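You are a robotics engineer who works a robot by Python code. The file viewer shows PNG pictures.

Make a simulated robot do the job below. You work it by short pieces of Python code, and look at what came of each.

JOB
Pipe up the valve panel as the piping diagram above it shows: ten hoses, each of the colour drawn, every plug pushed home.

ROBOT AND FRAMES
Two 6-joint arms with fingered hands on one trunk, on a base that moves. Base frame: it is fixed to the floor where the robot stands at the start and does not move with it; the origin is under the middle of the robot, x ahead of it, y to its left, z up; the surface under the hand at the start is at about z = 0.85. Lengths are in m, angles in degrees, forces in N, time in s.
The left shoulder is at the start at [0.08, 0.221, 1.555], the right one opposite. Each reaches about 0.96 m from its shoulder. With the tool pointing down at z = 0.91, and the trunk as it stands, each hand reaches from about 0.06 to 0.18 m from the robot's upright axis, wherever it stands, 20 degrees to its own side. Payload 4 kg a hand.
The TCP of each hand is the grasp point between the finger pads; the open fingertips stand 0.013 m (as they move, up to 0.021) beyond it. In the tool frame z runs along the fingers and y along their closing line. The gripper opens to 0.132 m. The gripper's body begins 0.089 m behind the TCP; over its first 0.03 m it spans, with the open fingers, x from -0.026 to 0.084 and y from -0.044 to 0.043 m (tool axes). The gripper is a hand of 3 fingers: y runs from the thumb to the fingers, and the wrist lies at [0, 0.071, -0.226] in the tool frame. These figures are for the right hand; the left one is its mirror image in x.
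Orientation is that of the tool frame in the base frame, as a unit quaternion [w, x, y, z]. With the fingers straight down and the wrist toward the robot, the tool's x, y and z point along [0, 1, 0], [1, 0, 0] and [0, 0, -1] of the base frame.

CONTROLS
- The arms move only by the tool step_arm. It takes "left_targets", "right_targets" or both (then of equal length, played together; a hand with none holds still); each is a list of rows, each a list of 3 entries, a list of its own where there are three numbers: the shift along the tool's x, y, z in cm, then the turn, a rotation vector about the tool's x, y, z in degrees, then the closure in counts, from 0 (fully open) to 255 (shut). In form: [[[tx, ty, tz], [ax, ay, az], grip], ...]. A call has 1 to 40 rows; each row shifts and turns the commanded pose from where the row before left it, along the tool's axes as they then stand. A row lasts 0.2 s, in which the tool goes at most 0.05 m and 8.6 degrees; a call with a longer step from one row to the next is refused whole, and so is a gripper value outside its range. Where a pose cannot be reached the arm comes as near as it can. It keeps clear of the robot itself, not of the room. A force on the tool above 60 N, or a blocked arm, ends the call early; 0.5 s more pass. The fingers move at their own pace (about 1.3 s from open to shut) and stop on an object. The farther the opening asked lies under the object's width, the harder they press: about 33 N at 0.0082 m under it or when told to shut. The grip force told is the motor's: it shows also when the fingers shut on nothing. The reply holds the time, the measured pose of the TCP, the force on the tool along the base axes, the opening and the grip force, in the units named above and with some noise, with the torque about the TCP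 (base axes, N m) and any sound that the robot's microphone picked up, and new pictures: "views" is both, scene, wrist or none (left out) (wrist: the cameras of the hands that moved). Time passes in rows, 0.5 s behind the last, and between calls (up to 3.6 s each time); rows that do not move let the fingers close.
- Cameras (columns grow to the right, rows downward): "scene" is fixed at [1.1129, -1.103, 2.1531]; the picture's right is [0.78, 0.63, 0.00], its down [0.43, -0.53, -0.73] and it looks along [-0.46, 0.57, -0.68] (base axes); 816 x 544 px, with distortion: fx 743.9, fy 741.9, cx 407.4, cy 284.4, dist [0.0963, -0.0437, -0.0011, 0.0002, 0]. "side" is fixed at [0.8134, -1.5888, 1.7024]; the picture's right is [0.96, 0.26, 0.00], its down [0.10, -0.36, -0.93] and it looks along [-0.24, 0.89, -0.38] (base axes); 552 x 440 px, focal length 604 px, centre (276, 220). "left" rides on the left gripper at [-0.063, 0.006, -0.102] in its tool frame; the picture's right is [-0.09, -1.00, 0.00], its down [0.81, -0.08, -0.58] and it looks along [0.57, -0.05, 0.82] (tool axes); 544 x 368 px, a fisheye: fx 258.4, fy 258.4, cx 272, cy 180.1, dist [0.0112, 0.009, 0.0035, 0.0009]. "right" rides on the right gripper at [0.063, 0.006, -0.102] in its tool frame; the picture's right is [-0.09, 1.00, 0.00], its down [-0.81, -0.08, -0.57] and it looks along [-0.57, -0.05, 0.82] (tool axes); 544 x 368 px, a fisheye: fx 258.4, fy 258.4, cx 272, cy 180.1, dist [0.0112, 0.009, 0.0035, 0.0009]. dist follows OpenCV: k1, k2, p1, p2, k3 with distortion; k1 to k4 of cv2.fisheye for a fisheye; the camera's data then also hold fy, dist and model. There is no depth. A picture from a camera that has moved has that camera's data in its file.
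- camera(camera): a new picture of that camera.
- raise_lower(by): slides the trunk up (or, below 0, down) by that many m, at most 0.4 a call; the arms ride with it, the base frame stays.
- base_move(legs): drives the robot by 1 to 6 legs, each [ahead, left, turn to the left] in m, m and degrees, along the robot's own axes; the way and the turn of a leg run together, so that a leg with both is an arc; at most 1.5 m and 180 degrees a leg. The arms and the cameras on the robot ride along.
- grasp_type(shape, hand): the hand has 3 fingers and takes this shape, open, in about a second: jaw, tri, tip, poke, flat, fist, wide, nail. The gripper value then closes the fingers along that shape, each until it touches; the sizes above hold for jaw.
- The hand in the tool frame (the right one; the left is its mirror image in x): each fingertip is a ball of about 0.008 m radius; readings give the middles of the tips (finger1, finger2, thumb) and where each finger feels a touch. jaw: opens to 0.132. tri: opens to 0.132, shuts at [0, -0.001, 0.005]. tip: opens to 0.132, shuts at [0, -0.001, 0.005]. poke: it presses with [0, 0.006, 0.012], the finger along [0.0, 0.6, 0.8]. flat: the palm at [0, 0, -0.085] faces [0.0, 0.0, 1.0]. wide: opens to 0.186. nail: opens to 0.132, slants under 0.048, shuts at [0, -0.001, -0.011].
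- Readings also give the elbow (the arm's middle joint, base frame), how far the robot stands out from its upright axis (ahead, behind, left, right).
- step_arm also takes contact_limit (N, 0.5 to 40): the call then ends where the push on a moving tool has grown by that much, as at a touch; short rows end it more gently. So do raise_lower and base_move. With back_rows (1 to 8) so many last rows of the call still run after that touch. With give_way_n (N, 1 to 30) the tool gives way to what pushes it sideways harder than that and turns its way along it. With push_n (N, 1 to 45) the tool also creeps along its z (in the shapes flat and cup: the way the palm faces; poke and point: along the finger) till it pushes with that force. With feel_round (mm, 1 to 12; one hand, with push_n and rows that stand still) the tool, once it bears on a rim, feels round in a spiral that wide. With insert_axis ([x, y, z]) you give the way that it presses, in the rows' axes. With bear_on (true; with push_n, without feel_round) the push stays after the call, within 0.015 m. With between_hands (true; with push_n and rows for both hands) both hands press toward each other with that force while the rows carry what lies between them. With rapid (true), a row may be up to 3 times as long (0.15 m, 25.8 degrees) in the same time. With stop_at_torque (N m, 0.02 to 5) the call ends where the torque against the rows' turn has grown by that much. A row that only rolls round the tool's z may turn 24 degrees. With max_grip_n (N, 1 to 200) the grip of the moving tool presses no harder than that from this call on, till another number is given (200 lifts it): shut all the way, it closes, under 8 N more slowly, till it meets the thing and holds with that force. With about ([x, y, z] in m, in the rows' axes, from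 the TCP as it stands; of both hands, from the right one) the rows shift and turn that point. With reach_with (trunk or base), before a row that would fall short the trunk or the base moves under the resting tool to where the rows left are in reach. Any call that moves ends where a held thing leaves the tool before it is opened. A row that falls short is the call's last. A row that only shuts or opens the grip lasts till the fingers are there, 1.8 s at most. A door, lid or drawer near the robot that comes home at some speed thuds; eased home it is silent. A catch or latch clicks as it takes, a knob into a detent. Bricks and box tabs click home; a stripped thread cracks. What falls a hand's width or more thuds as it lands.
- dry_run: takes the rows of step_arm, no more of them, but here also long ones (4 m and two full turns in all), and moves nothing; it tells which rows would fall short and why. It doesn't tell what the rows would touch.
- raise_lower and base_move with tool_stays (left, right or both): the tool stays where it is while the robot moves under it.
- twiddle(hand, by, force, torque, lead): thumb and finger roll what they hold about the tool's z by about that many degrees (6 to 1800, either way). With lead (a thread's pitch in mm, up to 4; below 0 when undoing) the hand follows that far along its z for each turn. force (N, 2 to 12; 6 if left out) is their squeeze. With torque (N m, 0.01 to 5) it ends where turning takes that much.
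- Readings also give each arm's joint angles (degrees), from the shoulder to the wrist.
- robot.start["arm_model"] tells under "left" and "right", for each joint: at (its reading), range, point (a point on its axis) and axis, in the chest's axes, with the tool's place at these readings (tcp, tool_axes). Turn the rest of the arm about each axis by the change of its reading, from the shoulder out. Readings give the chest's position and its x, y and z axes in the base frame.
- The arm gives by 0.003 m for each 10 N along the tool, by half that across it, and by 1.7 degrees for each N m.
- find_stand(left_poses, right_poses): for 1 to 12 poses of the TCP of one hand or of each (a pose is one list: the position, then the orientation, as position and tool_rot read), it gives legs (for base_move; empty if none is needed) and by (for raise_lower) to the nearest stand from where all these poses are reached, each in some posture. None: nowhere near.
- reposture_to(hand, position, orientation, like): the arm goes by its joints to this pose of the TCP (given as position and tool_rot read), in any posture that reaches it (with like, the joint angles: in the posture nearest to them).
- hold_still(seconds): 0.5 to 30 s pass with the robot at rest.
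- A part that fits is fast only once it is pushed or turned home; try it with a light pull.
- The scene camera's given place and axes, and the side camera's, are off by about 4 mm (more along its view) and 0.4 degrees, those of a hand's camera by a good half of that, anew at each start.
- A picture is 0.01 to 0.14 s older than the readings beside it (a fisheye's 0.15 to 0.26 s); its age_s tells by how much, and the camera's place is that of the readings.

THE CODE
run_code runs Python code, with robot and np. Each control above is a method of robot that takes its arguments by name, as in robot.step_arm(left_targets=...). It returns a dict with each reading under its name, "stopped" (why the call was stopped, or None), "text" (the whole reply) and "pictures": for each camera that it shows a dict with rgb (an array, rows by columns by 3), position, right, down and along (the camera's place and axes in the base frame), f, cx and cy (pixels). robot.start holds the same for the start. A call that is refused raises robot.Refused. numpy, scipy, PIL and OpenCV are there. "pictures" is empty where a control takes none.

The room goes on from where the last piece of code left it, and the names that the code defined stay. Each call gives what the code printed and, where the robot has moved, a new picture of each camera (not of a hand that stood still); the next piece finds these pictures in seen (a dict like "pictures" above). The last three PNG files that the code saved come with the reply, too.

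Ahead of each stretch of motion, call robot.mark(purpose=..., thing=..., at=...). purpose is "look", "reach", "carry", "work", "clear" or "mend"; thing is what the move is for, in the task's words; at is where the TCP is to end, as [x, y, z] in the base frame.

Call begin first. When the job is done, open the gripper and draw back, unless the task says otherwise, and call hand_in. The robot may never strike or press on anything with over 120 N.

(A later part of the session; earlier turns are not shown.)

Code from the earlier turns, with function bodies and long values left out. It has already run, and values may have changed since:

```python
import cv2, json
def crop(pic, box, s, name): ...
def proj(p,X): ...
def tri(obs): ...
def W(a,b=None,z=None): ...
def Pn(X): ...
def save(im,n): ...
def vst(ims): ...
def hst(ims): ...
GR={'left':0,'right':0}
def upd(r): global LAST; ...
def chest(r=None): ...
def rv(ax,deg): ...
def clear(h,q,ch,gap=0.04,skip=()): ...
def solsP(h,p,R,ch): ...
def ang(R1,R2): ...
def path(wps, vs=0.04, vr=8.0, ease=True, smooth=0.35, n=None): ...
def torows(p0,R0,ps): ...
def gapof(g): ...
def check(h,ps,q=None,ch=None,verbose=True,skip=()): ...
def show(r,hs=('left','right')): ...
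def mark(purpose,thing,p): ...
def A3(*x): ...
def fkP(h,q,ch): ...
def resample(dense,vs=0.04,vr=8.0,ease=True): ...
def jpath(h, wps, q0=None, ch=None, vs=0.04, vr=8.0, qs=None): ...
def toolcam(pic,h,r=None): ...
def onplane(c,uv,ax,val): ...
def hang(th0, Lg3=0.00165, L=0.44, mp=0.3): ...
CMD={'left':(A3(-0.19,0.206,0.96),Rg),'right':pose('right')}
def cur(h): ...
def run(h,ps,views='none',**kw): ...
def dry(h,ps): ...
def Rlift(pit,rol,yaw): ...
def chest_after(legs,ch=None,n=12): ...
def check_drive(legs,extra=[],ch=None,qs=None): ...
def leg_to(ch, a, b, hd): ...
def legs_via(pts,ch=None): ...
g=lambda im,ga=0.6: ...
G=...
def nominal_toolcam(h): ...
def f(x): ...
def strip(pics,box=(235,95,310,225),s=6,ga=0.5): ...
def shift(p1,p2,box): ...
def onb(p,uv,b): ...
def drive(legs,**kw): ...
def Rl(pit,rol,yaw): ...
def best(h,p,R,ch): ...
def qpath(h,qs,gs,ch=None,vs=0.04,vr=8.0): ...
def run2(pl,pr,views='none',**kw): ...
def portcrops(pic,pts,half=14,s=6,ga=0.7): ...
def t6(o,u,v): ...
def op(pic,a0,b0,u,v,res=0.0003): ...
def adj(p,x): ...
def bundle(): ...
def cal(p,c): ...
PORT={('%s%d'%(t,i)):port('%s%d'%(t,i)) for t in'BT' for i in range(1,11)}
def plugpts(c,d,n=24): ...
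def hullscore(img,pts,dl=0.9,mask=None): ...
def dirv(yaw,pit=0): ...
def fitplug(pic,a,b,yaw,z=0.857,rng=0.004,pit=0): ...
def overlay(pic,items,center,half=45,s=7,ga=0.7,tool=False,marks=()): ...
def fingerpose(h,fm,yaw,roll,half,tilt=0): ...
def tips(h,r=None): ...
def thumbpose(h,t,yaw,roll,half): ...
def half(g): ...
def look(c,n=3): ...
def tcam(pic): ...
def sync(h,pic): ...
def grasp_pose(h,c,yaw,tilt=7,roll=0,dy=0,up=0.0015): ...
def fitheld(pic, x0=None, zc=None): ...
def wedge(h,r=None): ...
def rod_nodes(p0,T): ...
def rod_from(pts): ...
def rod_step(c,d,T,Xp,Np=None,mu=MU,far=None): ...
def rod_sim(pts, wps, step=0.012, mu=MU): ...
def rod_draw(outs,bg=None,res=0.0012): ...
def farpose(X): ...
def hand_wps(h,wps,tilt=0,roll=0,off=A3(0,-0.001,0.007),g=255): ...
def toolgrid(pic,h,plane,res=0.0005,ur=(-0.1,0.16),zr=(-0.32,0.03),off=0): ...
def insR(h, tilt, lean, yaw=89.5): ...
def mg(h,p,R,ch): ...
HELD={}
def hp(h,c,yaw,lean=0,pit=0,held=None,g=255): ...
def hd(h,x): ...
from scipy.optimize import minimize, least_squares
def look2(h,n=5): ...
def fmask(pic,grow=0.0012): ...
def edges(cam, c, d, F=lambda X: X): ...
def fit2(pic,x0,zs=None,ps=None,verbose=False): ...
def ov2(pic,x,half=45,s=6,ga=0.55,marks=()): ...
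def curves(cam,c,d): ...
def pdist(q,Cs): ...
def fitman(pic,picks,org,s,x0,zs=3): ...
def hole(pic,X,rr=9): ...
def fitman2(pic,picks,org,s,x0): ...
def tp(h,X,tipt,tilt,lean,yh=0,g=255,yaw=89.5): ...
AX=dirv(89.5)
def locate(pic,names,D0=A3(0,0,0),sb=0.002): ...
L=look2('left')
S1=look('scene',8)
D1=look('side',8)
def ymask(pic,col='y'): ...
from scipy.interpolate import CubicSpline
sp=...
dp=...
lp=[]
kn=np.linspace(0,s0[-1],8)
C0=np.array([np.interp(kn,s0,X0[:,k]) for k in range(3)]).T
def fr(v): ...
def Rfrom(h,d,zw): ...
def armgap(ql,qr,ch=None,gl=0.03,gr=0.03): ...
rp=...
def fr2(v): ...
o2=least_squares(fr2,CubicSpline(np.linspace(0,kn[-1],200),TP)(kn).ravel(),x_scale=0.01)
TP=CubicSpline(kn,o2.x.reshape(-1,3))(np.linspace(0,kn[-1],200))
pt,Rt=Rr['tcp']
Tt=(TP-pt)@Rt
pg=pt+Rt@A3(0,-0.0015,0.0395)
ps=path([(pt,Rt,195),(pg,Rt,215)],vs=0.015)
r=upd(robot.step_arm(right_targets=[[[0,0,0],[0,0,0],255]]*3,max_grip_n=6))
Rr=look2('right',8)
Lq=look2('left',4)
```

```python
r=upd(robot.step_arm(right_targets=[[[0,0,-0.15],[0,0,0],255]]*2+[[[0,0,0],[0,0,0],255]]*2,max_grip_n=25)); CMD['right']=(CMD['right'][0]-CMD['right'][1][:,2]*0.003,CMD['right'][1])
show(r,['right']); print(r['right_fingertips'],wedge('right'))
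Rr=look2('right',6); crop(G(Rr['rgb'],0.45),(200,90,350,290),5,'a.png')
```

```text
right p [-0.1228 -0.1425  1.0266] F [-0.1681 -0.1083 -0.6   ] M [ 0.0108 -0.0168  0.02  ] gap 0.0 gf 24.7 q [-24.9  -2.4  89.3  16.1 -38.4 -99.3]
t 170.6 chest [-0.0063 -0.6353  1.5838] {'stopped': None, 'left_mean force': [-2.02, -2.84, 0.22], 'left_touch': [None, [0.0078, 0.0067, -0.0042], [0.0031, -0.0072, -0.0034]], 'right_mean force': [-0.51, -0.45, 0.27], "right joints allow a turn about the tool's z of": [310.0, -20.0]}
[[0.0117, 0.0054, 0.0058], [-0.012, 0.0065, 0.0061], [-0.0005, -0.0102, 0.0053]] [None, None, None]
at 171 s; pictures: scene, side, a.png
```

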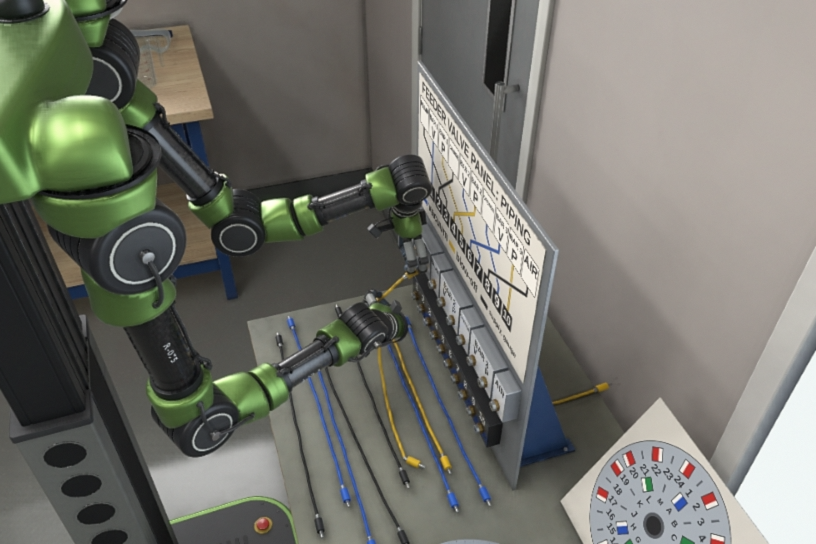

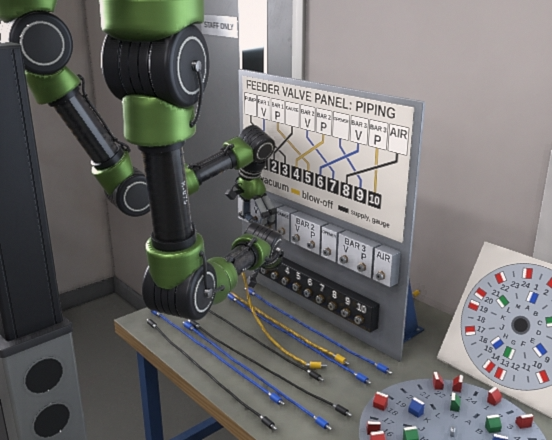

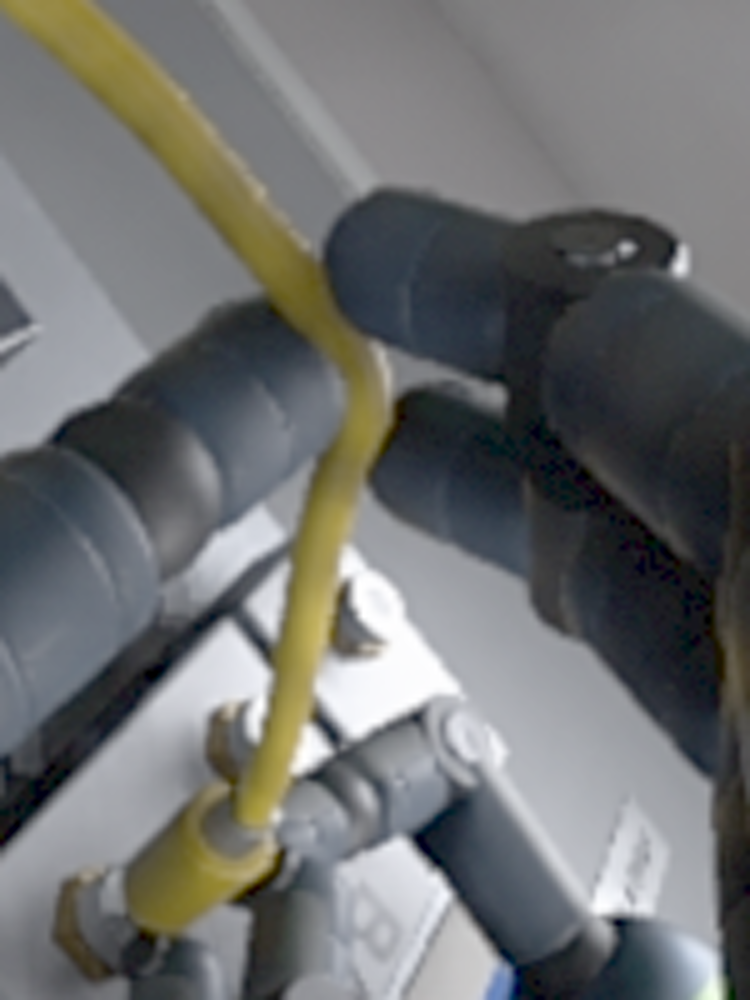

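```python
pl,Rl=CMD['left']; pr,Rr0=CMD['right']
endl=(pl-Rl[:,2]*0.075+A3(-0.01,-0.045,-0.01),rv(A3(1,0,0),4)@Rl,170)
mark('mend','yellow hose, take a new grip on the plug',endl[0])
psl=[(pl,Rl,225),(pl,Rl,205),(pl,Rl,200)]+path([(pl,Rl,200),(pl-Rl[:,2]*0.02+A3(0,-0.01,0),Rl,195),endl],vs=0.02)
endr=(pr+A3(0,-0.06,0.012),rv(A3(1,0,0),-10)@Rr0,255)
psr=[(pr,Rr0,255)]*4+path([(pr,Rr0,255),endr],vs=0.015)
ol=check('left',psl,skip=('topports','topblk')); orr=check('right',psr); print(armgap(ol['Q'][-1],orr['Q'][-1],gl=0.13))
if ol['margin']>0:
    r=run2(psl,psr); show(r); print(r['right_fingertips'])
```

```text
left n 10 ikerr 0.0000 margin -0.1@9 [  -6.   13.  107.  -23. -115.  -94.] maxstep 4 clear 0.010 wrist-panel@0 end [  -6.   13.  107.  -23. -115.  -94.]
right n 11 ikerr 0.0000 margin 48.2@10 [-27.  -8.  99.  15. -51. -91.] maxstep 2 clear 0.070 hand-topports@0 end [-27.  -8.  99.  15. -51. -91.]
(np.float64(0.101), 'tip', 'finger')
at 171 s; pictures: none, as the robot has not moved
```

```python
Rb=insR('left',5,25)
endl=(A3(-0.165,-0.105,1.115),Rb,170)
psl=[(pl,Rl,225),(pl,Rl,205),(pl,Rl,200)]+path([(pl,Rl,200),(pl-Rl[:,2]*0.02+A3(0,-0.01,0),Rl,195),endl],vs=0.02)
ol=check('left',psl,skip=('topports','topblk')); print(armgap(ol['Q'][-1],orr['Q'][-1],gl=0.13),clear('left',ol['Q'][-1],chest(),0.132))
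if ol['margin']>0:
    mark('mend','yellow hose, take a new grip on the plug',endl[0])
    r=run2(psl,psr); show(r); print(r['right_fingertips'])
```

```text
left n 9 ikerr 0.0000 margin 1.6@8 [  -5.   12.  105.  -17. -113.  -91.] maxstep 5 clear 0.010 wrist-panel@0 end [  -5.   12.  105.  -17. -113.  -91.]
(np.float64(0.095), 'tip', 'finger') (np.float64(0.05099736068470236), 'tip', 'topports')
left p [-0.1675 -0.1052  1.1146] F [-0.2466  0.198   0.6   ] M [0.003  0.0138 0.01  ] gap 0.0438 gf 0.0 q [  -4.5   11.8  105.5  -16.5 -113.3  -91.4]
right p [-0.1211 -0.2038  1.0401] F [-0.198  -0.2466 -0.8   ] M [-0.0306 -0.0078  0.03  ] gap 0.0 gf 25.4 q [-27.4  -8.2  99.5  14.6 -50.9 -90.9]
t 174.7 chest [-0.007  -0.6358  1.5851] {'stopped': None, "left joints allow a turn about the tool's z of": [80.0, 0.0], "right joints allow a turn about the tool's z of": [290.0, -40.0]}
[[0.0117, 0.0054, 0.0058], [-0.012, 0.0063, 0.0055], [-0.0001, -0.0094, 0.0049]]
at 175 s; pictures: scene, right, left, side
```

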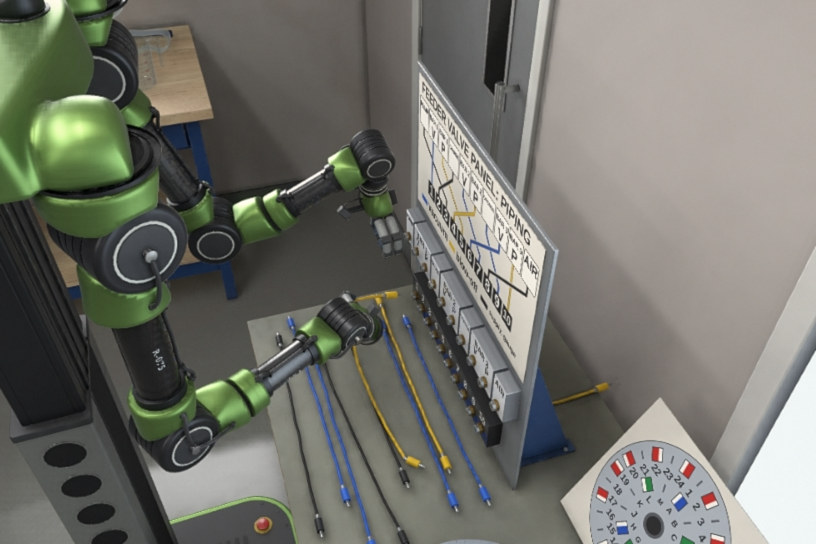

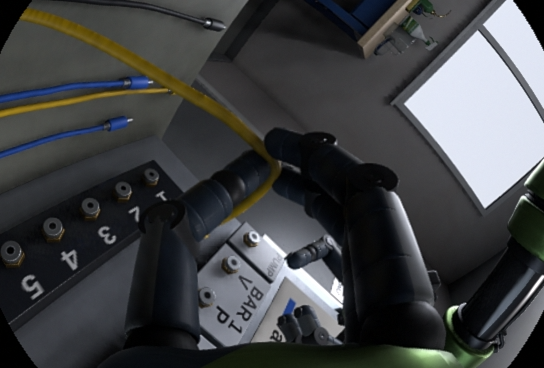

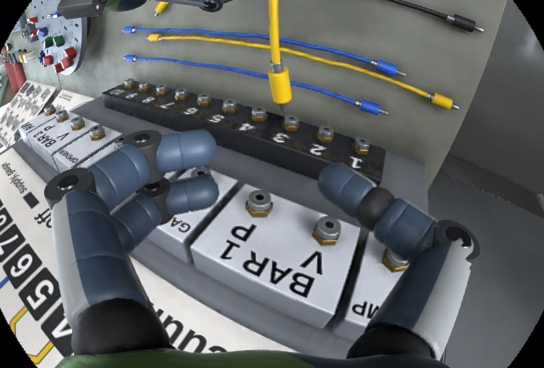

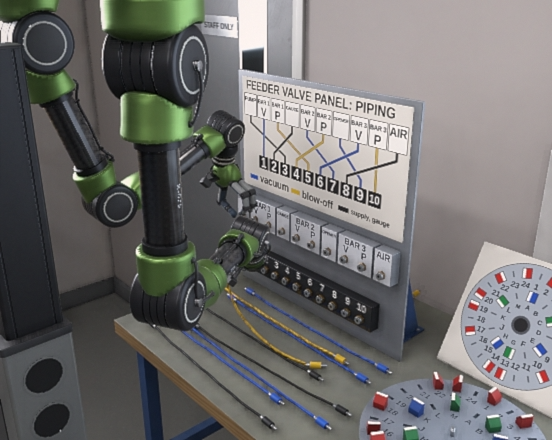

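```python
r=upd(robot.grasp_type(shape='jaw',hand='left')); GR['left']=0; show(r,['left'])
L=look2('left'); sync('left',L); S1=look('scene',8); D1=look('side',8)
Dl,rs,U=locate(L,['T2','T3','T4','B2','B3','B4'],A3(0.001,0,0.002)); print(Dl*1000,rs)
X,e=tri([(L,(280,85)),(S1,(391,295))]); cp=Pn(X); print(cp,e)
def fit3(pics,c0,y0,p0,w=None):
    imgs=[G(p['rgb'],0.7).astype(float) for p in pics]; w=w or [1]*len(pics)
    def f(x,dl):
        P=plugpts(c0+x[:3]/1000,dirv(x[3],x[4])); s=0
        for p,im,ww in zip(pics,imgs,w):
            s-=ww*(hullscore(im,proj(p,W(np.vstack([P['front'],P['rear']]))),dl)+0.3*hullscore(im,proj(p,W(np.vstack([P['pin0'],P['pin1'],P['tip']]))),dl))
        return s
    x=np.array([0,0,0,y0,p0],float)
    for dl in(1.8,1.0):
        s=minimize(f,x,args=(dl,),method='Nelder-Mead',options=dict(initial_simplex=np.vstack([x,x+np.diag([1,1,1,4,4])*dl]),xatol=.03,fatol=1e-3,maxfev=600)); x=s.x
    return c0+x[:3]/1000,x[3],x[4],s.fun
for p0 in(-15,-5,5): print(fit3([L,S1],cp,100,p0))
cp,yp,pp,_=min([fit3([L,S1],cp,100,p0) for p0 in(-15,-5,5)],key=lambda t:t[3])
save(hst([overlay(L,[(cp,dirv(yp,pp))],cp,40,7),overlay(S1,[(cp,dirv(yp,pp))],cp,25,11),overlay(D1,[(cp,dirv(yp,pp))],cp,25,11)]),'a.png')
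```

```text
left p [-0.1674 -0.1052  1.1146] F [ 0.9489  0.3736 -0.2   ] M [0.003  0.0138 0.01  ] gap 0.1285 gf 0.0 q [  -4.5   11.8  105.5  -16.5 -113.3  -91.4]
t 175.6 chest [-0.0069 -0.6357  1.5851] {'stopped': None}
[-0.3722 -0.5177  1.4089] [-0.6 -0.1 -0.6 -0.2 -0.4 -0.1  0.8  0.1  0.9  0.3  0.8  0.2]
[-0.1323 -0.1115  1.0247] [array([ 0. , -0.2]), array([ 0.1, -0. ])]
(array([-0.1334, -0.1132,  1.0266]), np.float64(95.02402004306859), np.float64(-21.19529714930747), np.float64(-17.26498851708005))
(array([-0.1334, -0.1133,  1.0266]), np.float64(95.04881034738193), np.float64(-21.08618477251914), np.float64(-17.26615577949005))
(array([-0.1323, -0.1112,  1.0226]), np.float64(108.67815997167484), np.float64(7.707823555456484), np.float64(-15.688671673089026))
at 176 s; pictures: scene, left, side, a.png
```

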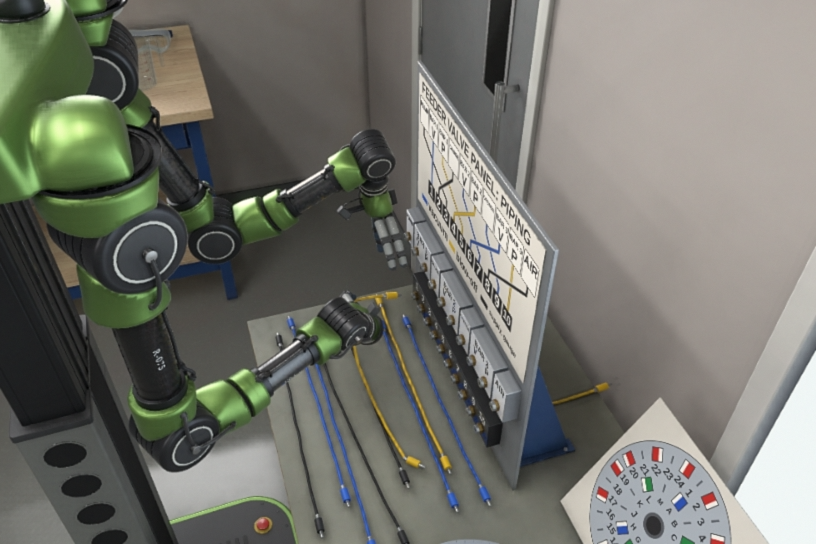

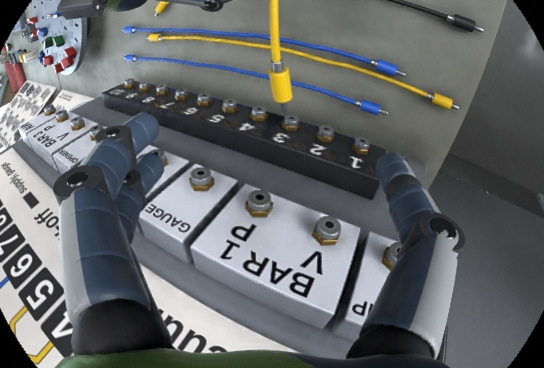

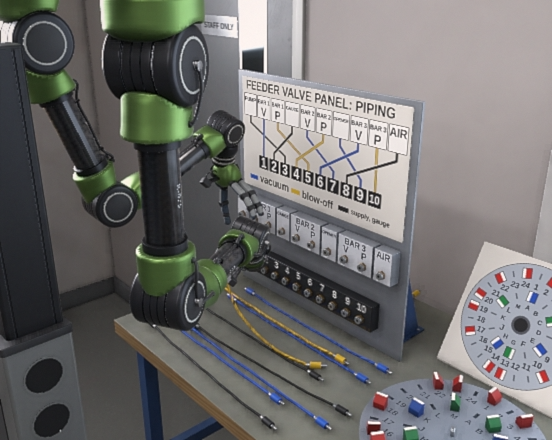

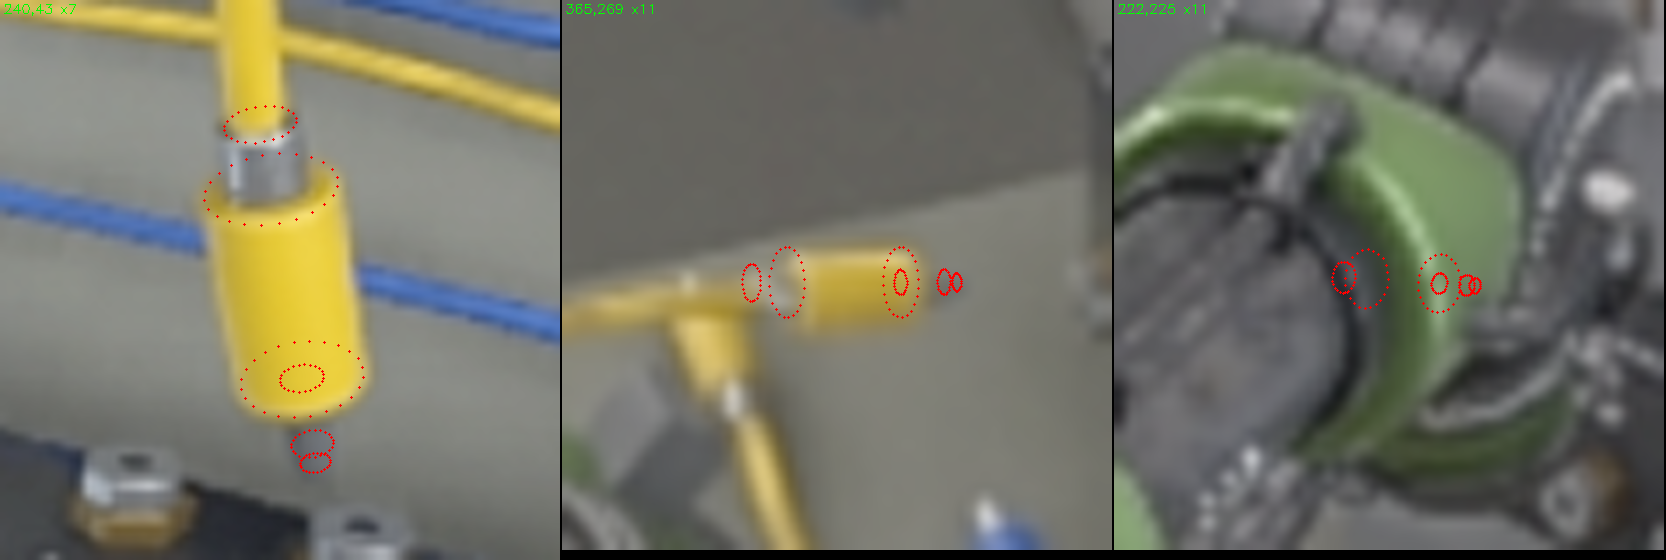

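```python
pr,Rr0=CMD['right']; cp=A3(-0.1325,-0.112,1.025); ROT=rv(A3(1,0,0),19); cnew=A3(-0.137,-0.105,1.04)
endr=(cnew+ROT@(pr-cp),ROT@Rr0,255); psr=path([(pr,Rr0,255),endr],vs=0.015,vr=5)
HELD['left']=hd('left',[0,-0.5,5,0,4]); w=hp('left',cnew,95,20); endl=(w[0]-w[1][:,2]*0.035,w[1],190)
psl=path([cur('left'),endl],vs=0.015,n=len(psr))
ol=check('left',psl); orr=check('right',psr); print(armgap(ol['Q'][-1],orr['Q'][-1]))
mark('mend','yellow hose, take a new grip on the plug',endl[0])
r=run2(psl,psr); show(r)
L=look2('left'); sync('left',L); S1=look('scene',8); D1=look('side',8); Rr=look2('right')
Dl,rs,U=locate(L,['T3','B2','B3','B4'],A3(0.001,0,0.002)); print(Dl*1000,rs)
save(hst([overlay(L,[(cnew,dirv(95,0))],cnew,50,6),overlay(S1,[(cnew,dirv(95,0))],cnew,25,11),overlay(D1,[(cnew,dirv(95,0))],cnew,25,11)]),'a.png')
```

```text
left n 6 ikerr 0.0000 margin 2.1@0 [  -5.   12.  104.  -17. -113.  -90.] maxstep 2 clear 0.041 tip-topports@4 end [ -10.   11.  100.  -22. -112.  -82.]
right n 6 ikerr 0.0000 margin 48.6@0 [-28.  -8.  98.  14. -48. -91.] maxstep 6 clear 0.124 hand-topports@0 end [-31. -11.  94.   6. -26. -91.]
(np.float64(0.068), 'tip', 'finger')
left p [-0.1481 -0.1083  1.0788] F [0.7509 0.127  0.4   ] M [0.0006 0.0361 0.    ] gap 0.0375 gf 0.1 q [  -9.8   10.7  101.2  -21.9 -112.3  -81.8]
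right p [-0.126  -0.1941  1.0249] F [0.0411 0.8593 0.    ] M [-0.0054  0.0084  0.    ] gap 0.0 gf 25.2 q [-31.2 -11.1  94.9   4.8 -26.4 -90.5]
t 177.5 chest [-0.0069 -0.636   1.5851] {'stopped': None, "left joints allow a turn about the tool's z of": [90.0, 0.0], "right joints allow a turn about the tool's z of": [320.0, -20.0]}
[ 2.0225  4.5007 -0.8005] [-2.5 -0.2 -1.9  1.8  6.  -4.  -0.   2.5]
at 178 s; pictures: scene, right, left, side, a.png
```

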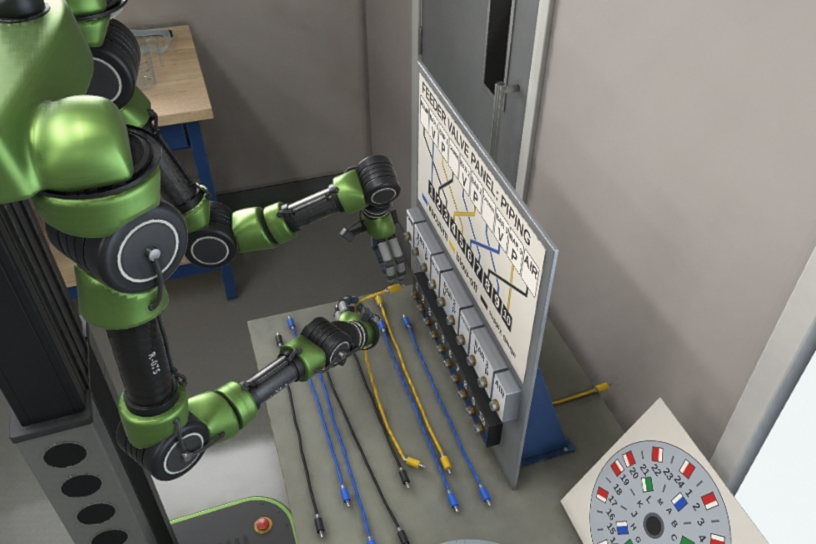

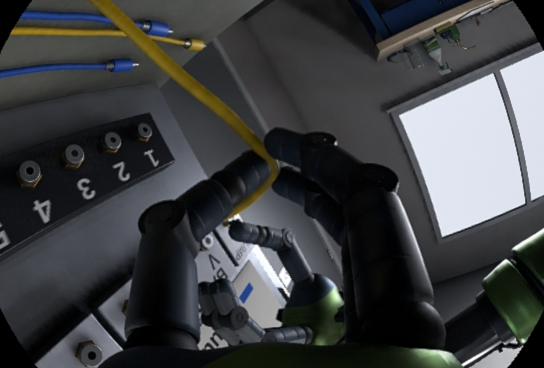

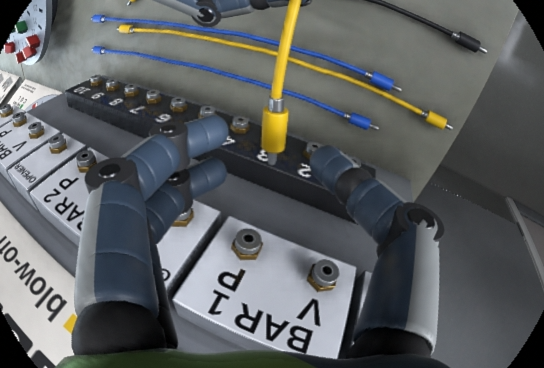

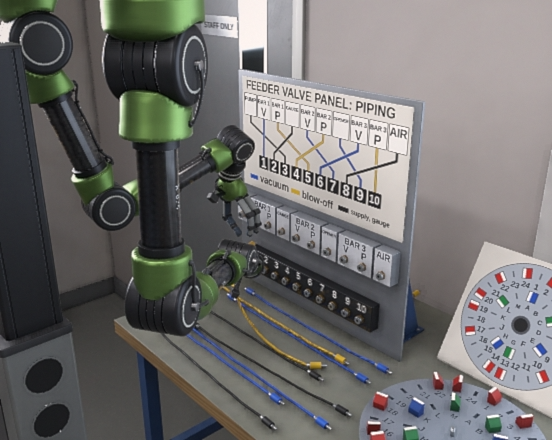

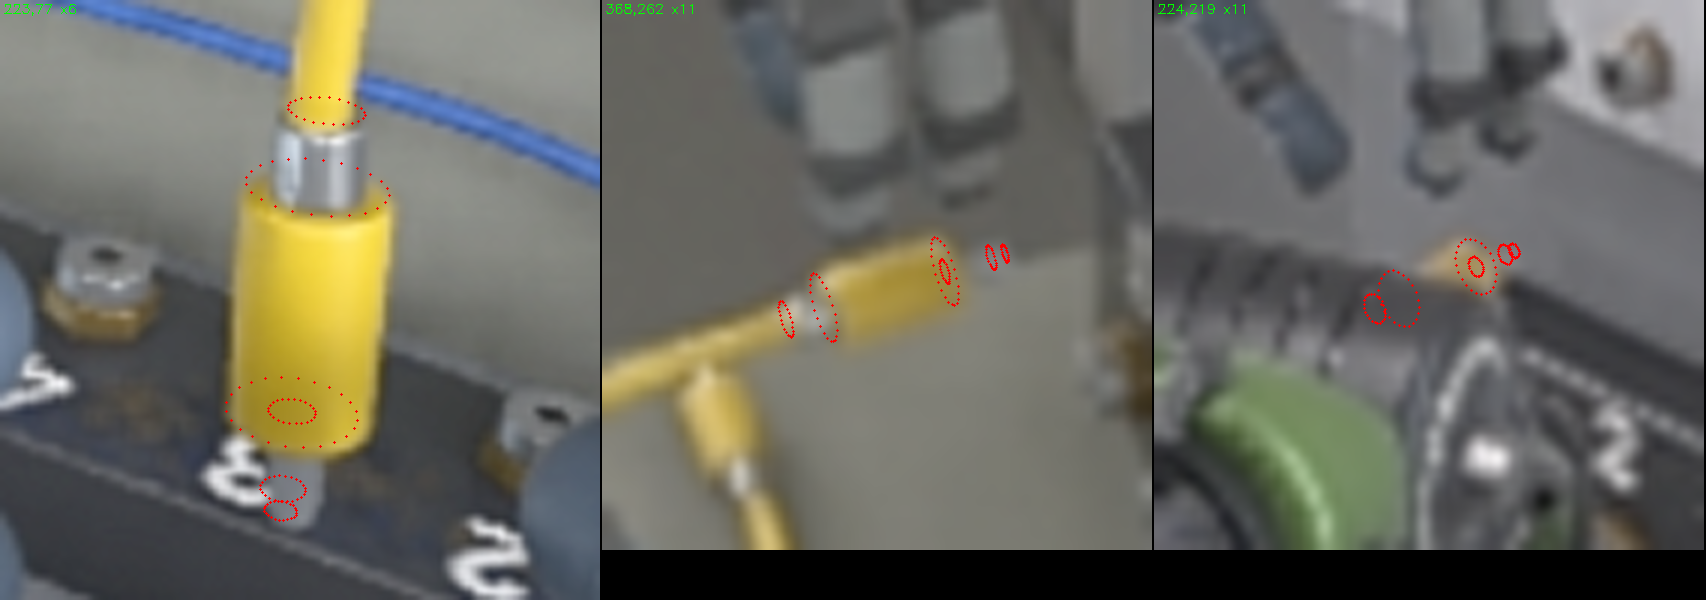

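```python
Dl,rs,U=locate(L,['T3','T2'],A3(0.001,0,0.002)); print(Dl*1000,rs)
cp,yp,pp,_=min([fit3([L,S1],cnew,97,p0) for p0 in(-5,0,5)],key=lambda t:t[3]); print(cp,yp,pp)
pt,Rt=L['tcp']; print('tool',Rt.T@(cp-pt)*1000,Rt.T@dirv(yp,pp))
HELD['left']=hd('left',[0,-0.5,4.5,0,3]); w=hp('left',cp,yp,20,pp,g=205)
ps=path([cur('left'),w],vs=0.012); o=check('left',ps)
mark('mend','yellow hose, take a new grip on the plug',w[0])
r=run('left',ps); show(r,['left']); print(r['left_fingertips'],wedge('left'))
L=look2('left'); sync('left',L); S1=look('scene',8); D1=look('side',8); pt,Rt=L['tcp']
ct=Rt.T@(cp-pt); print(ct*1000)
x,sc=fit2(L,np.r_[ct*1000,0,3],zs=0.3); print(x)
tipsW=[pt+Rt@t for t in L['tips']]
save(hst([ov2(L,x,50,6),overlay(S1,[(cp,dirv(yp,pp))],cp,25,11,marks=tipsW),overlay(D1,[(cp,dirv(yp,pp))],cp,25,11,marks=tipsW)]),'a.png')
```

```text
[-0.6104 -0.8737  2.2123] [ 0.1 -0.  -0.1  0.1]
[-0.1378 -0.1036  1.0398] 96.57662595446136 -1.4260668450923668
tool [ 1.7227 -3.1744 42.21  ] [ 0.9959 -0.0305  0.0856]
left n 6 ikerr 0.0000 margin 3.1@0 [ -10.   11.  100.  -22. -112.  -81.] maxstep 2 clear 0.033 finger-topports@5 end [ -11.   13.   92.  -21. -109.  -78.]
left p [-0.14   -0.1021  1.0425] F [-0.2951  0.6426  0.1   ] M [ 0.0084  0.0054 -0.01  ] gap 0.0261 gf 0.0 q [ -10.6   11.9   93.4  -20.6 -108.9  -78.2]
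t 179.3 chest [-0.0067 -0.6358  1.5851] {'stopped': None, "left joints allow a turn about the tool's z of": [90.0, -10.0]}
[[-0.0123, 0.0214, 0.0044], [0.0117, 0.0218, 0.0064], [-0.0003, -0.0224, 0.0042]] [None, None, None]
[-0.6179 -0.6078  3.2972]
[-0.4689  0.1042  3.2159  1.503   2.5407]
at 179 s; pictures: scene, left, side, a.png
```

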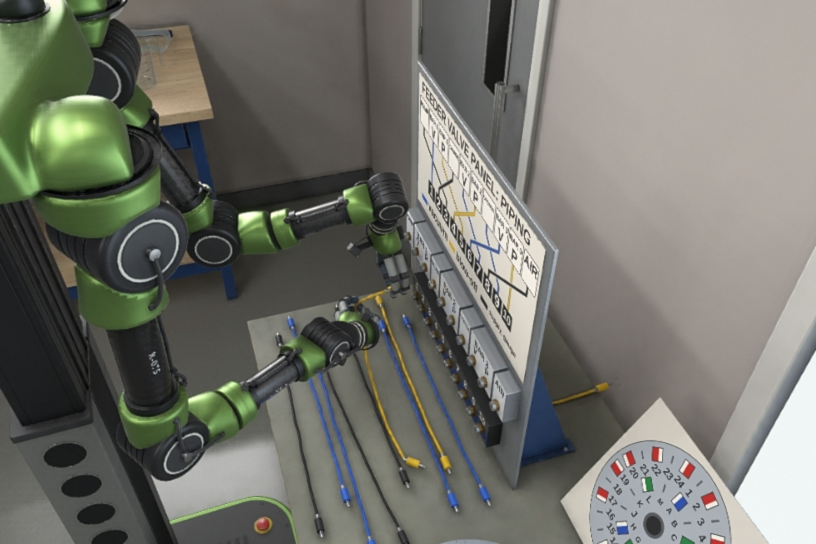

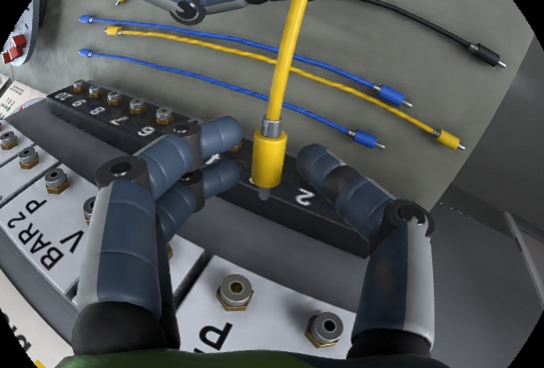

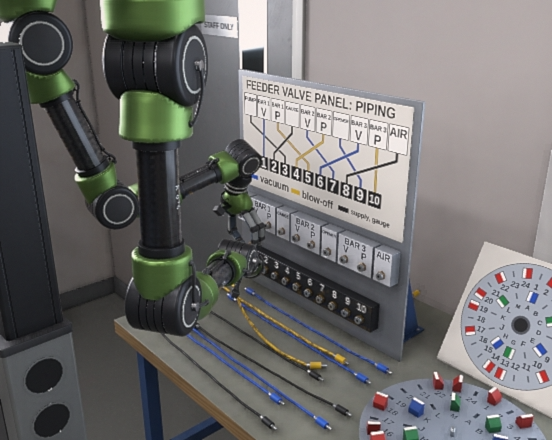

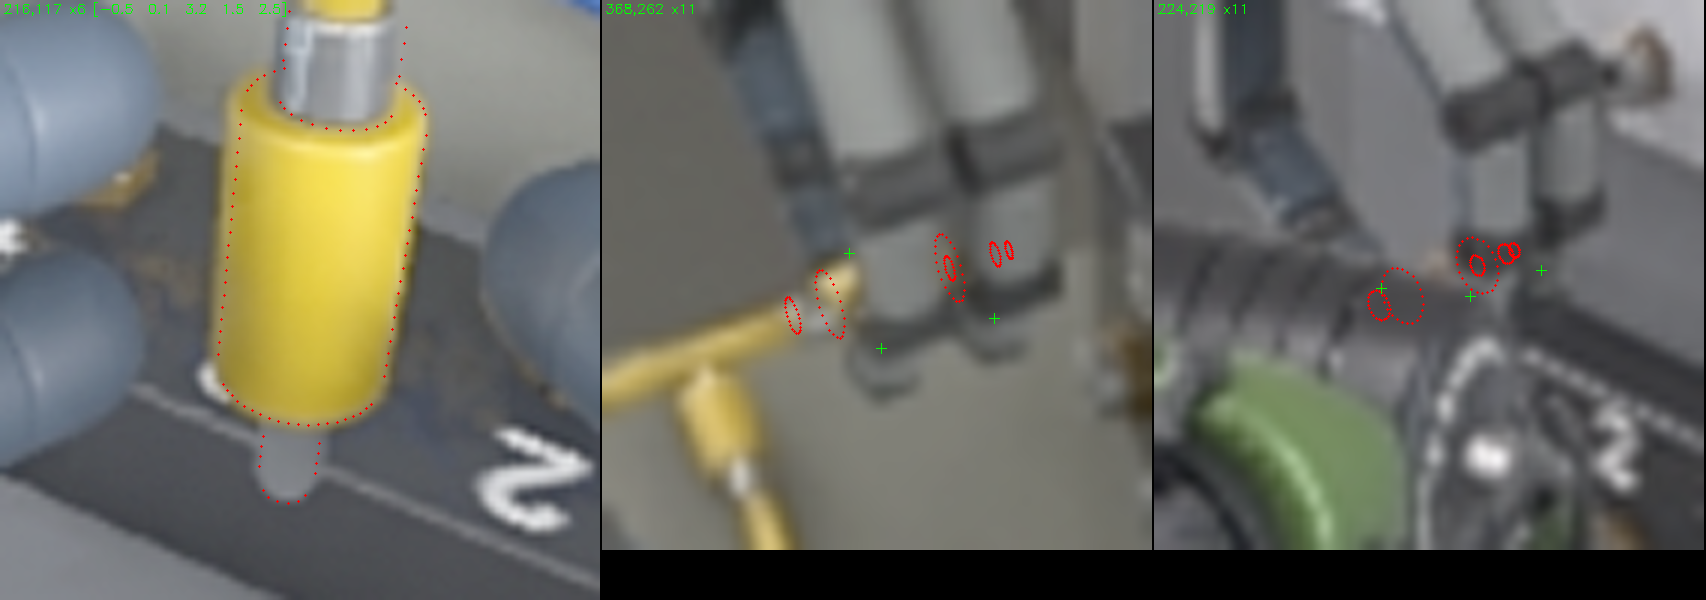

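```python
r=upd(robot.step_arm(left_targets=[[[0,0,-0.05],[0,0,0],255]],max_grip_n=10)); GR['left']=255
show(r,['left']); print(r['left_fingertips'],wedge('left'))
L=look2('left'); sync('left',L); pt,Rt=L['tcp']
x,sc=fit2(L,[0,0,4,1,3],zs=0.3); print(x)
save(ov2(L,x,50,8),'a.png')
```

```text
left p [-0.1403 -0.1023  1.0423] F [ 0.4633 -0.5342 -0.1   ] M [ 0.0108 -0.0168 -0.03  ] gap 0.0103 gf 10.0 q [ -10.6   11.9   93.3  -20.6 -108.8  -78.2]
t 180.6 chest [-0.0068 -0.6359  1.5851] {'stopped': None, 'left_touch': [[-0.0117, 0.007, 0.0047], [0.0105, 0.0068, 0.005], [-0.0002, -0.0073, 0.0038]], "left joints allow a turn about the tool's z of": [90.0, -10.0]}
[[-0.0116, 0.0129, 0.005], [0.0129, 0.0121, 0.0055], [-0.0002, -0.0133, 0.0046]] [(-3, np.float64(-0.1)), (-5, np.float64(-2.4)), (-8, np.float64(0.0))]
[ 1.1142 -0.6117  3.9956 -1.1599  4.2994]
at 181 s; pictures: scene, left, side, a.png
```

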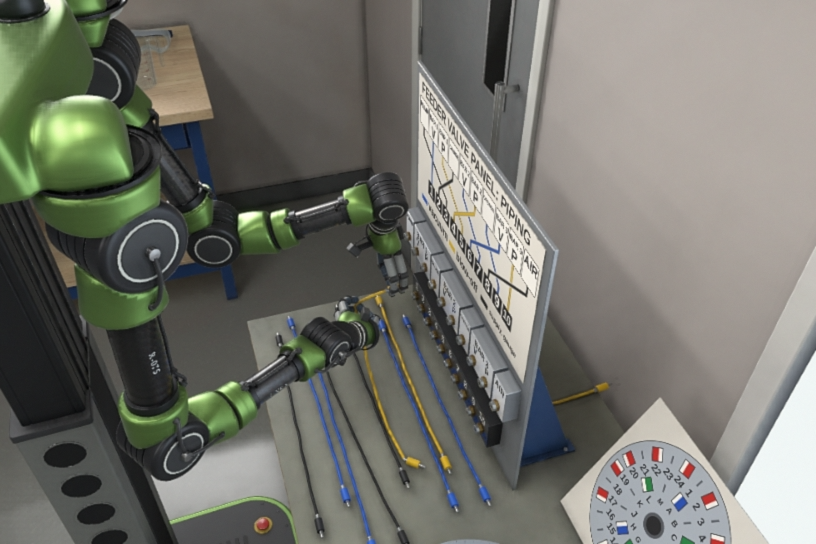

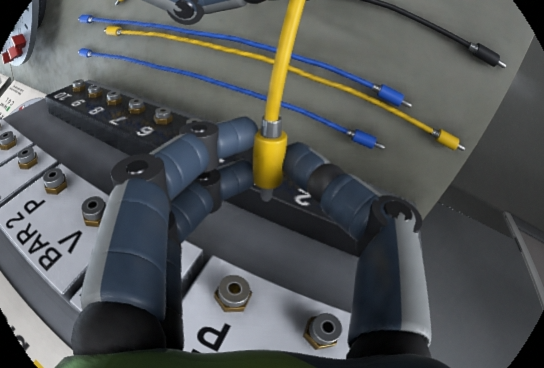

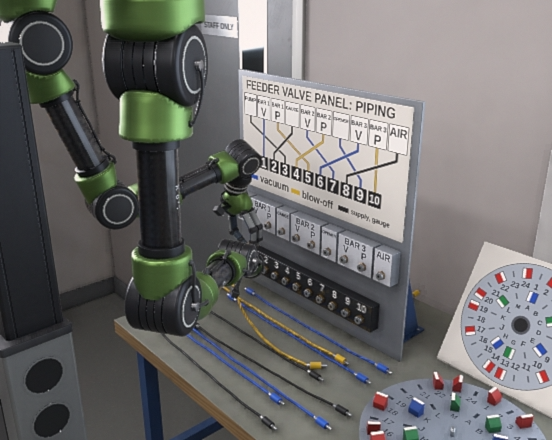

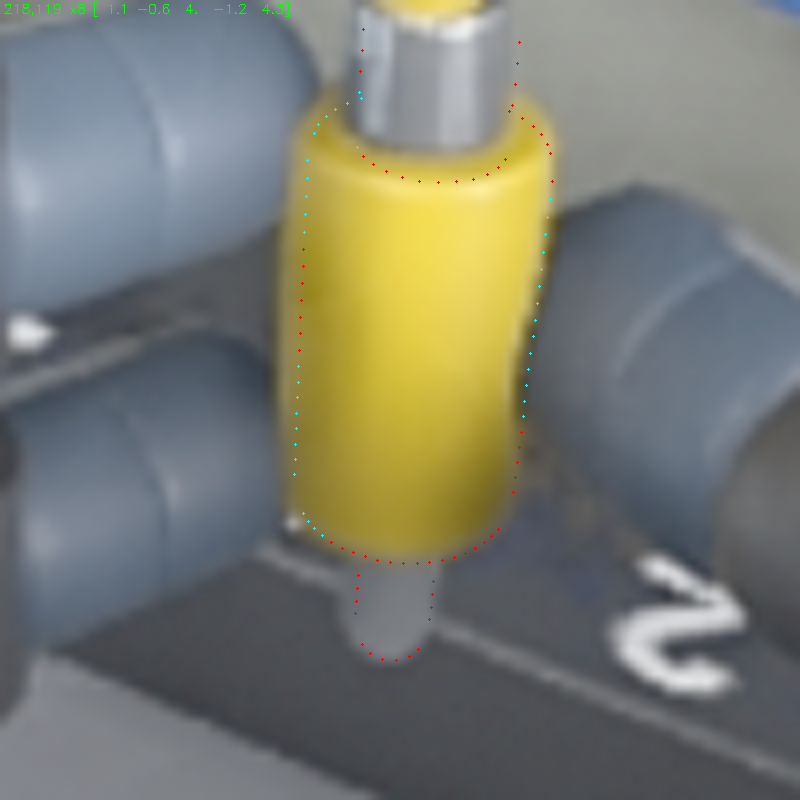

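```python
pr,Rr0=CMD['right']
endr=(pr-Rr0[:,2]*0.06+A3(0.01,0.01,0.02),Rr0,170)
psr=[(pr,Rr0,225),(pr,Rr0,205)]+path([(pr,Rr0,200),(pr-Rr0[:,2]*0.03,Rr0,185),endr],vs=0.02)
tipt=A3(0.0262,-0.0004,0.0045); H3=PORT['T3']+A3(-0.0003,-0.0005,0.0025)
w=tp('left',H3-0.007*AX,tipt,2.5,20,-0.5)
psl=[cur('left')]*4+path([cur('left'),w],vs=0.015)
ol=check('left',psl,skip=('topports','topblk')); orr=check('right',psr)
mark('carry','yellow hose, plug to BAR 1 P',w[0])
r=run2(psl,psr); show(r); print(r['left_fingertips'],wedge('left'))
L=look2('left'); sync('left',L); pt,Rt=L['tcp']; Rr=look2('right',8)
Dl,rs,U=locate(L,['T3','B2','B4','B5'],A3(0,0,0.002),0.001); print(Dl*1000,rs); H3=onb(L,U['T3'],PORT['T3'][1]+Dl[1]); print((H3-PORT['T3'])*1000,'tip-hole',(pt+Rt@tipt-H3)*1000)
save(hst([ov2(L,[0.2,-0.4,4,0,1],55,7,marks=[H3,pt+Rt@tipt]),overlay(Rr,[],H3,35,11,ga=0.45,marks=[H3,pt+Rt@tipt])]),'a.png')
```

```text
left n 10 ikerr 0.0000 margin 6.3@5 [ -10.   14.   92.  -21. -109.  -81.] maxstep 2 clear 0.033 wrist-panel@9 end [  -9.   17.   92.  -21. -109.  -88.]
right n 8 ikerr 0.0000 margin 41.1@7 [ -20.  -16.  106.   21.  -35. -110.] maxstep 5 clear 0.118 finger-topports@7 end [ -20.  -16.  106.   21.  -35. -110.]
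left p [-0.1461 -0.0736  1.0787] F [-0.1569  0.6127 -0.5   ] M [-0.0054  0.0084 -0.02  ] gap 0.0103 gf 10.2 q [  -9.    16.8   92.9  -21.4 -109.   -88.6]
right p [-0.0628 -0.1961  1.0653] F [-0.9975  0.071  -0.4   ] M [0.0035 0.0499 0.    ] gap 0.0429 gf 0.1 q [ -20.2  -16.8  106.7   20.3  -34.8 -109.1]
t 183.8 chest [-0.0066 -0.6357  1.5851] {'stopped': None, 'left_touch': [[-0.012, 0.007, 0.0058], [0.0109, 0.0071, 0.0046], [0.0001, -0.0071, 0.0034]], "left joints allow a turn about the tool's z of": [80.0, -10.0], "right joints allow a turn about the tool's z of": [310.0, -20.0]}
[[-0.0116, 0.0129, 0.005], [0.0129, 0.0121, 0.0055], [-0.0002, -0.0133, 0.0046]] [(8, np.float64(-0.4)), (-10, np.float64(-2.0)), (-11, np.float64(0.3))]
[-0.9356  1.2005  5.3542] [-1.  -0.1  1.  -0.4  0.5  0.1  0.5  0.5]
[-1.4659  1.2005  5.1921] tip-hole [-0.3333 -8.0066 -2.1248]
at 184 s; pictures: scene, right, left, side, a.png
```

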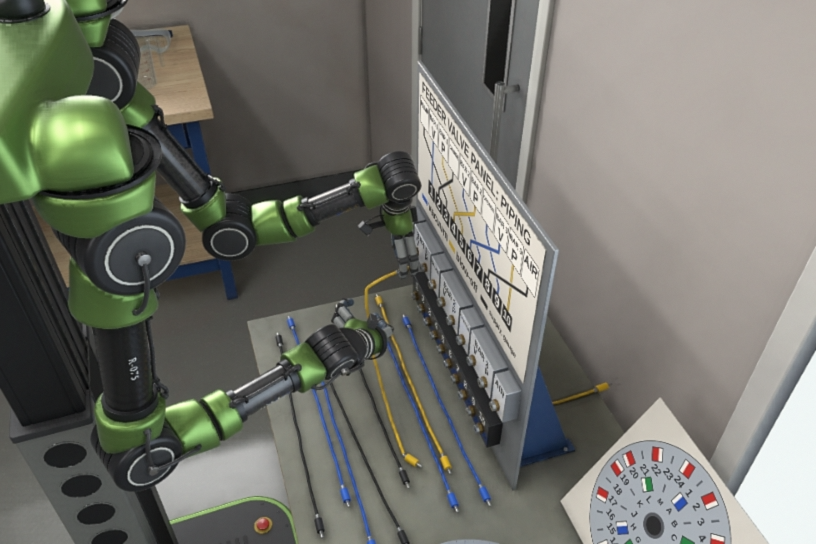

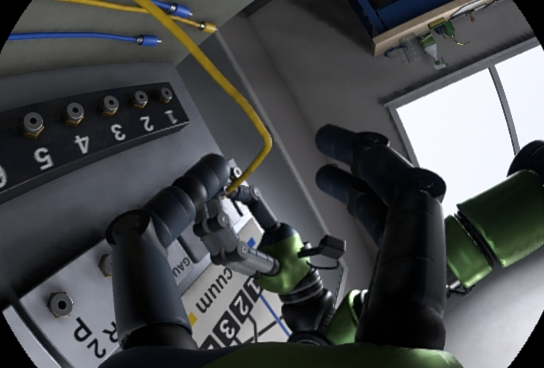

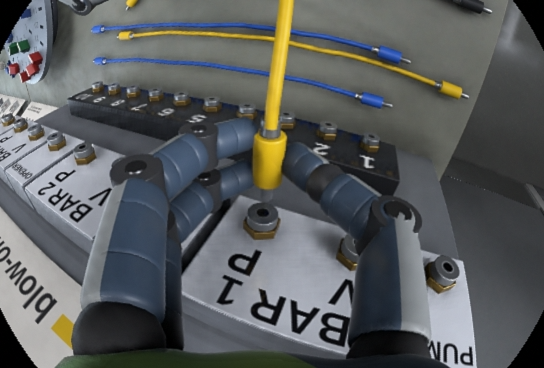

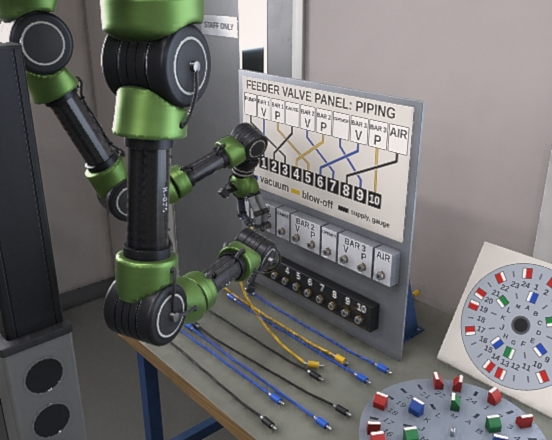

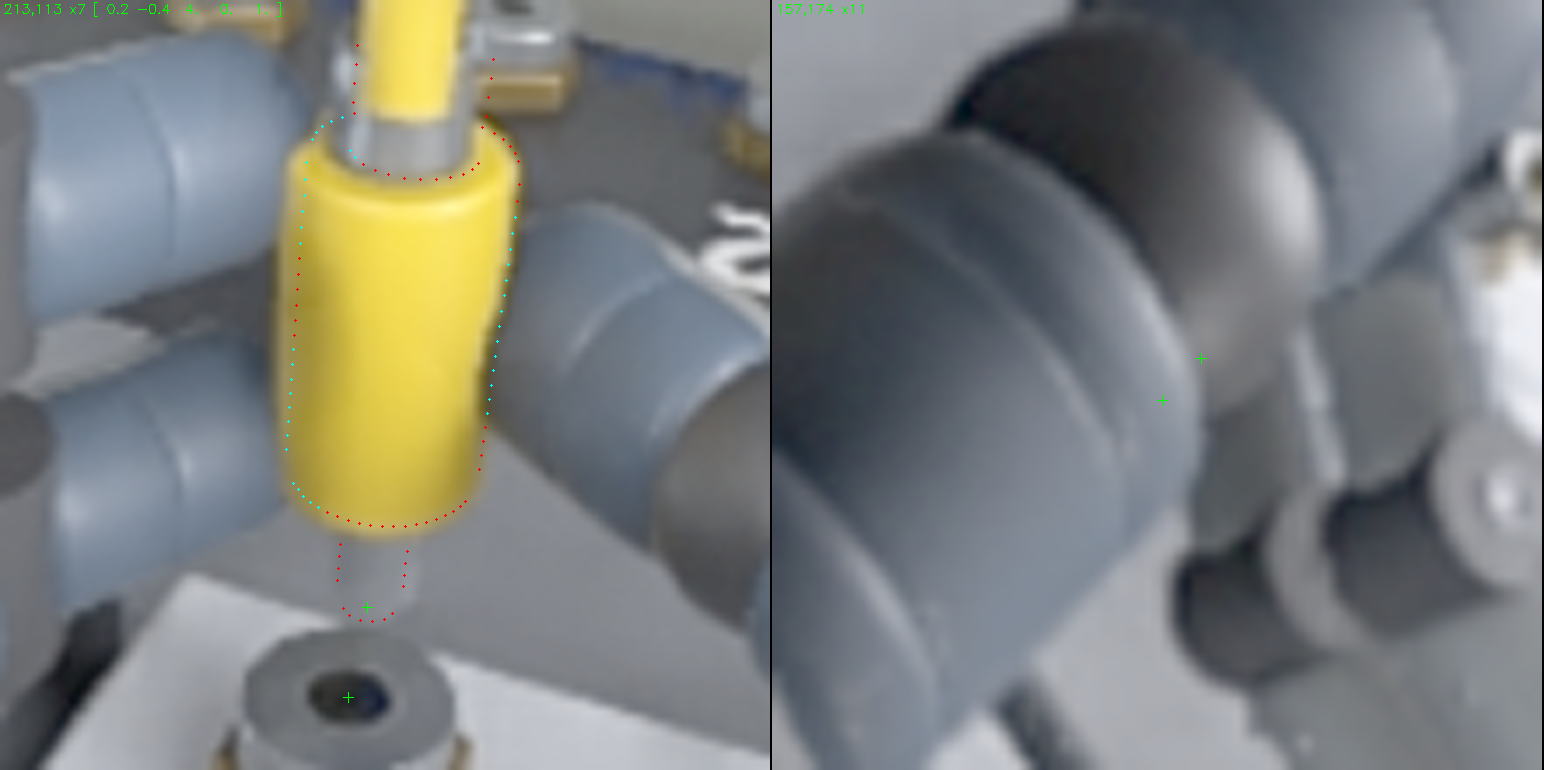

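```python
S1=look('scene',16); D1=look('side',16)
pk=dict(side=[(279,290),(277,350),(519,190),(514,240),(482,465)],front=[(310,512),(345,528),(390,535),(430,528),(465,510)],ferb=[(365,172),(400,183),(440,180),(465,165)],rim=[(340,200),(380,213),(420,215),(470,203)],pin=[(338,570),(420,570)])
for z in(1,3,5):
    x,bl,rs=fitman2(L,pk,np.array([213,113]),7,[0,0,z,0,0]); c_,d_=hd('left',x); print(x,round(bl,2),np.round(np.sqrt((rs**2).mean()),2),'tip-hole',(pt+Rt@(c_+0.026*d_)-H3)*1000)
x,bl,rs=fitman2(L,pk,np.array([213,113]),7,[0,0,3,0,0]); c_,d_=hd('left',x); off=PORT['T3']-H3; cw,dw=pt+Rt@c_+off,Rt@d_
save(hst([overlay(P_,[(cw,dw)],cw+0.012*dw,hf,sc_,marks=[PORT[k] for k in('T2','T3','T4')]+[pt+Rt@t+off for t in L['tips']]) for P_,hf,sc_ in((S1,28,14),(D1,24,16))]),'a.png')
```

```text
[-1.7536  0.0749  1.     -2.0728  6.0279] 1.27 0.49 tip-hole [ -1.0397 -10.1388  -1.6462]
[-0.5576 -0.0249  3.     -2.0259  5.1623] 1.61 0.53 tip-hole [-0.5602 -8.8434 -3.1338]
[ 0.6411 -0.1273  5.     -1.9698  4.2774] 1.95 0.57 tip-hole [-0.0822 -7.5506 -4.6121]
at 184 s; pictures: a.png
```

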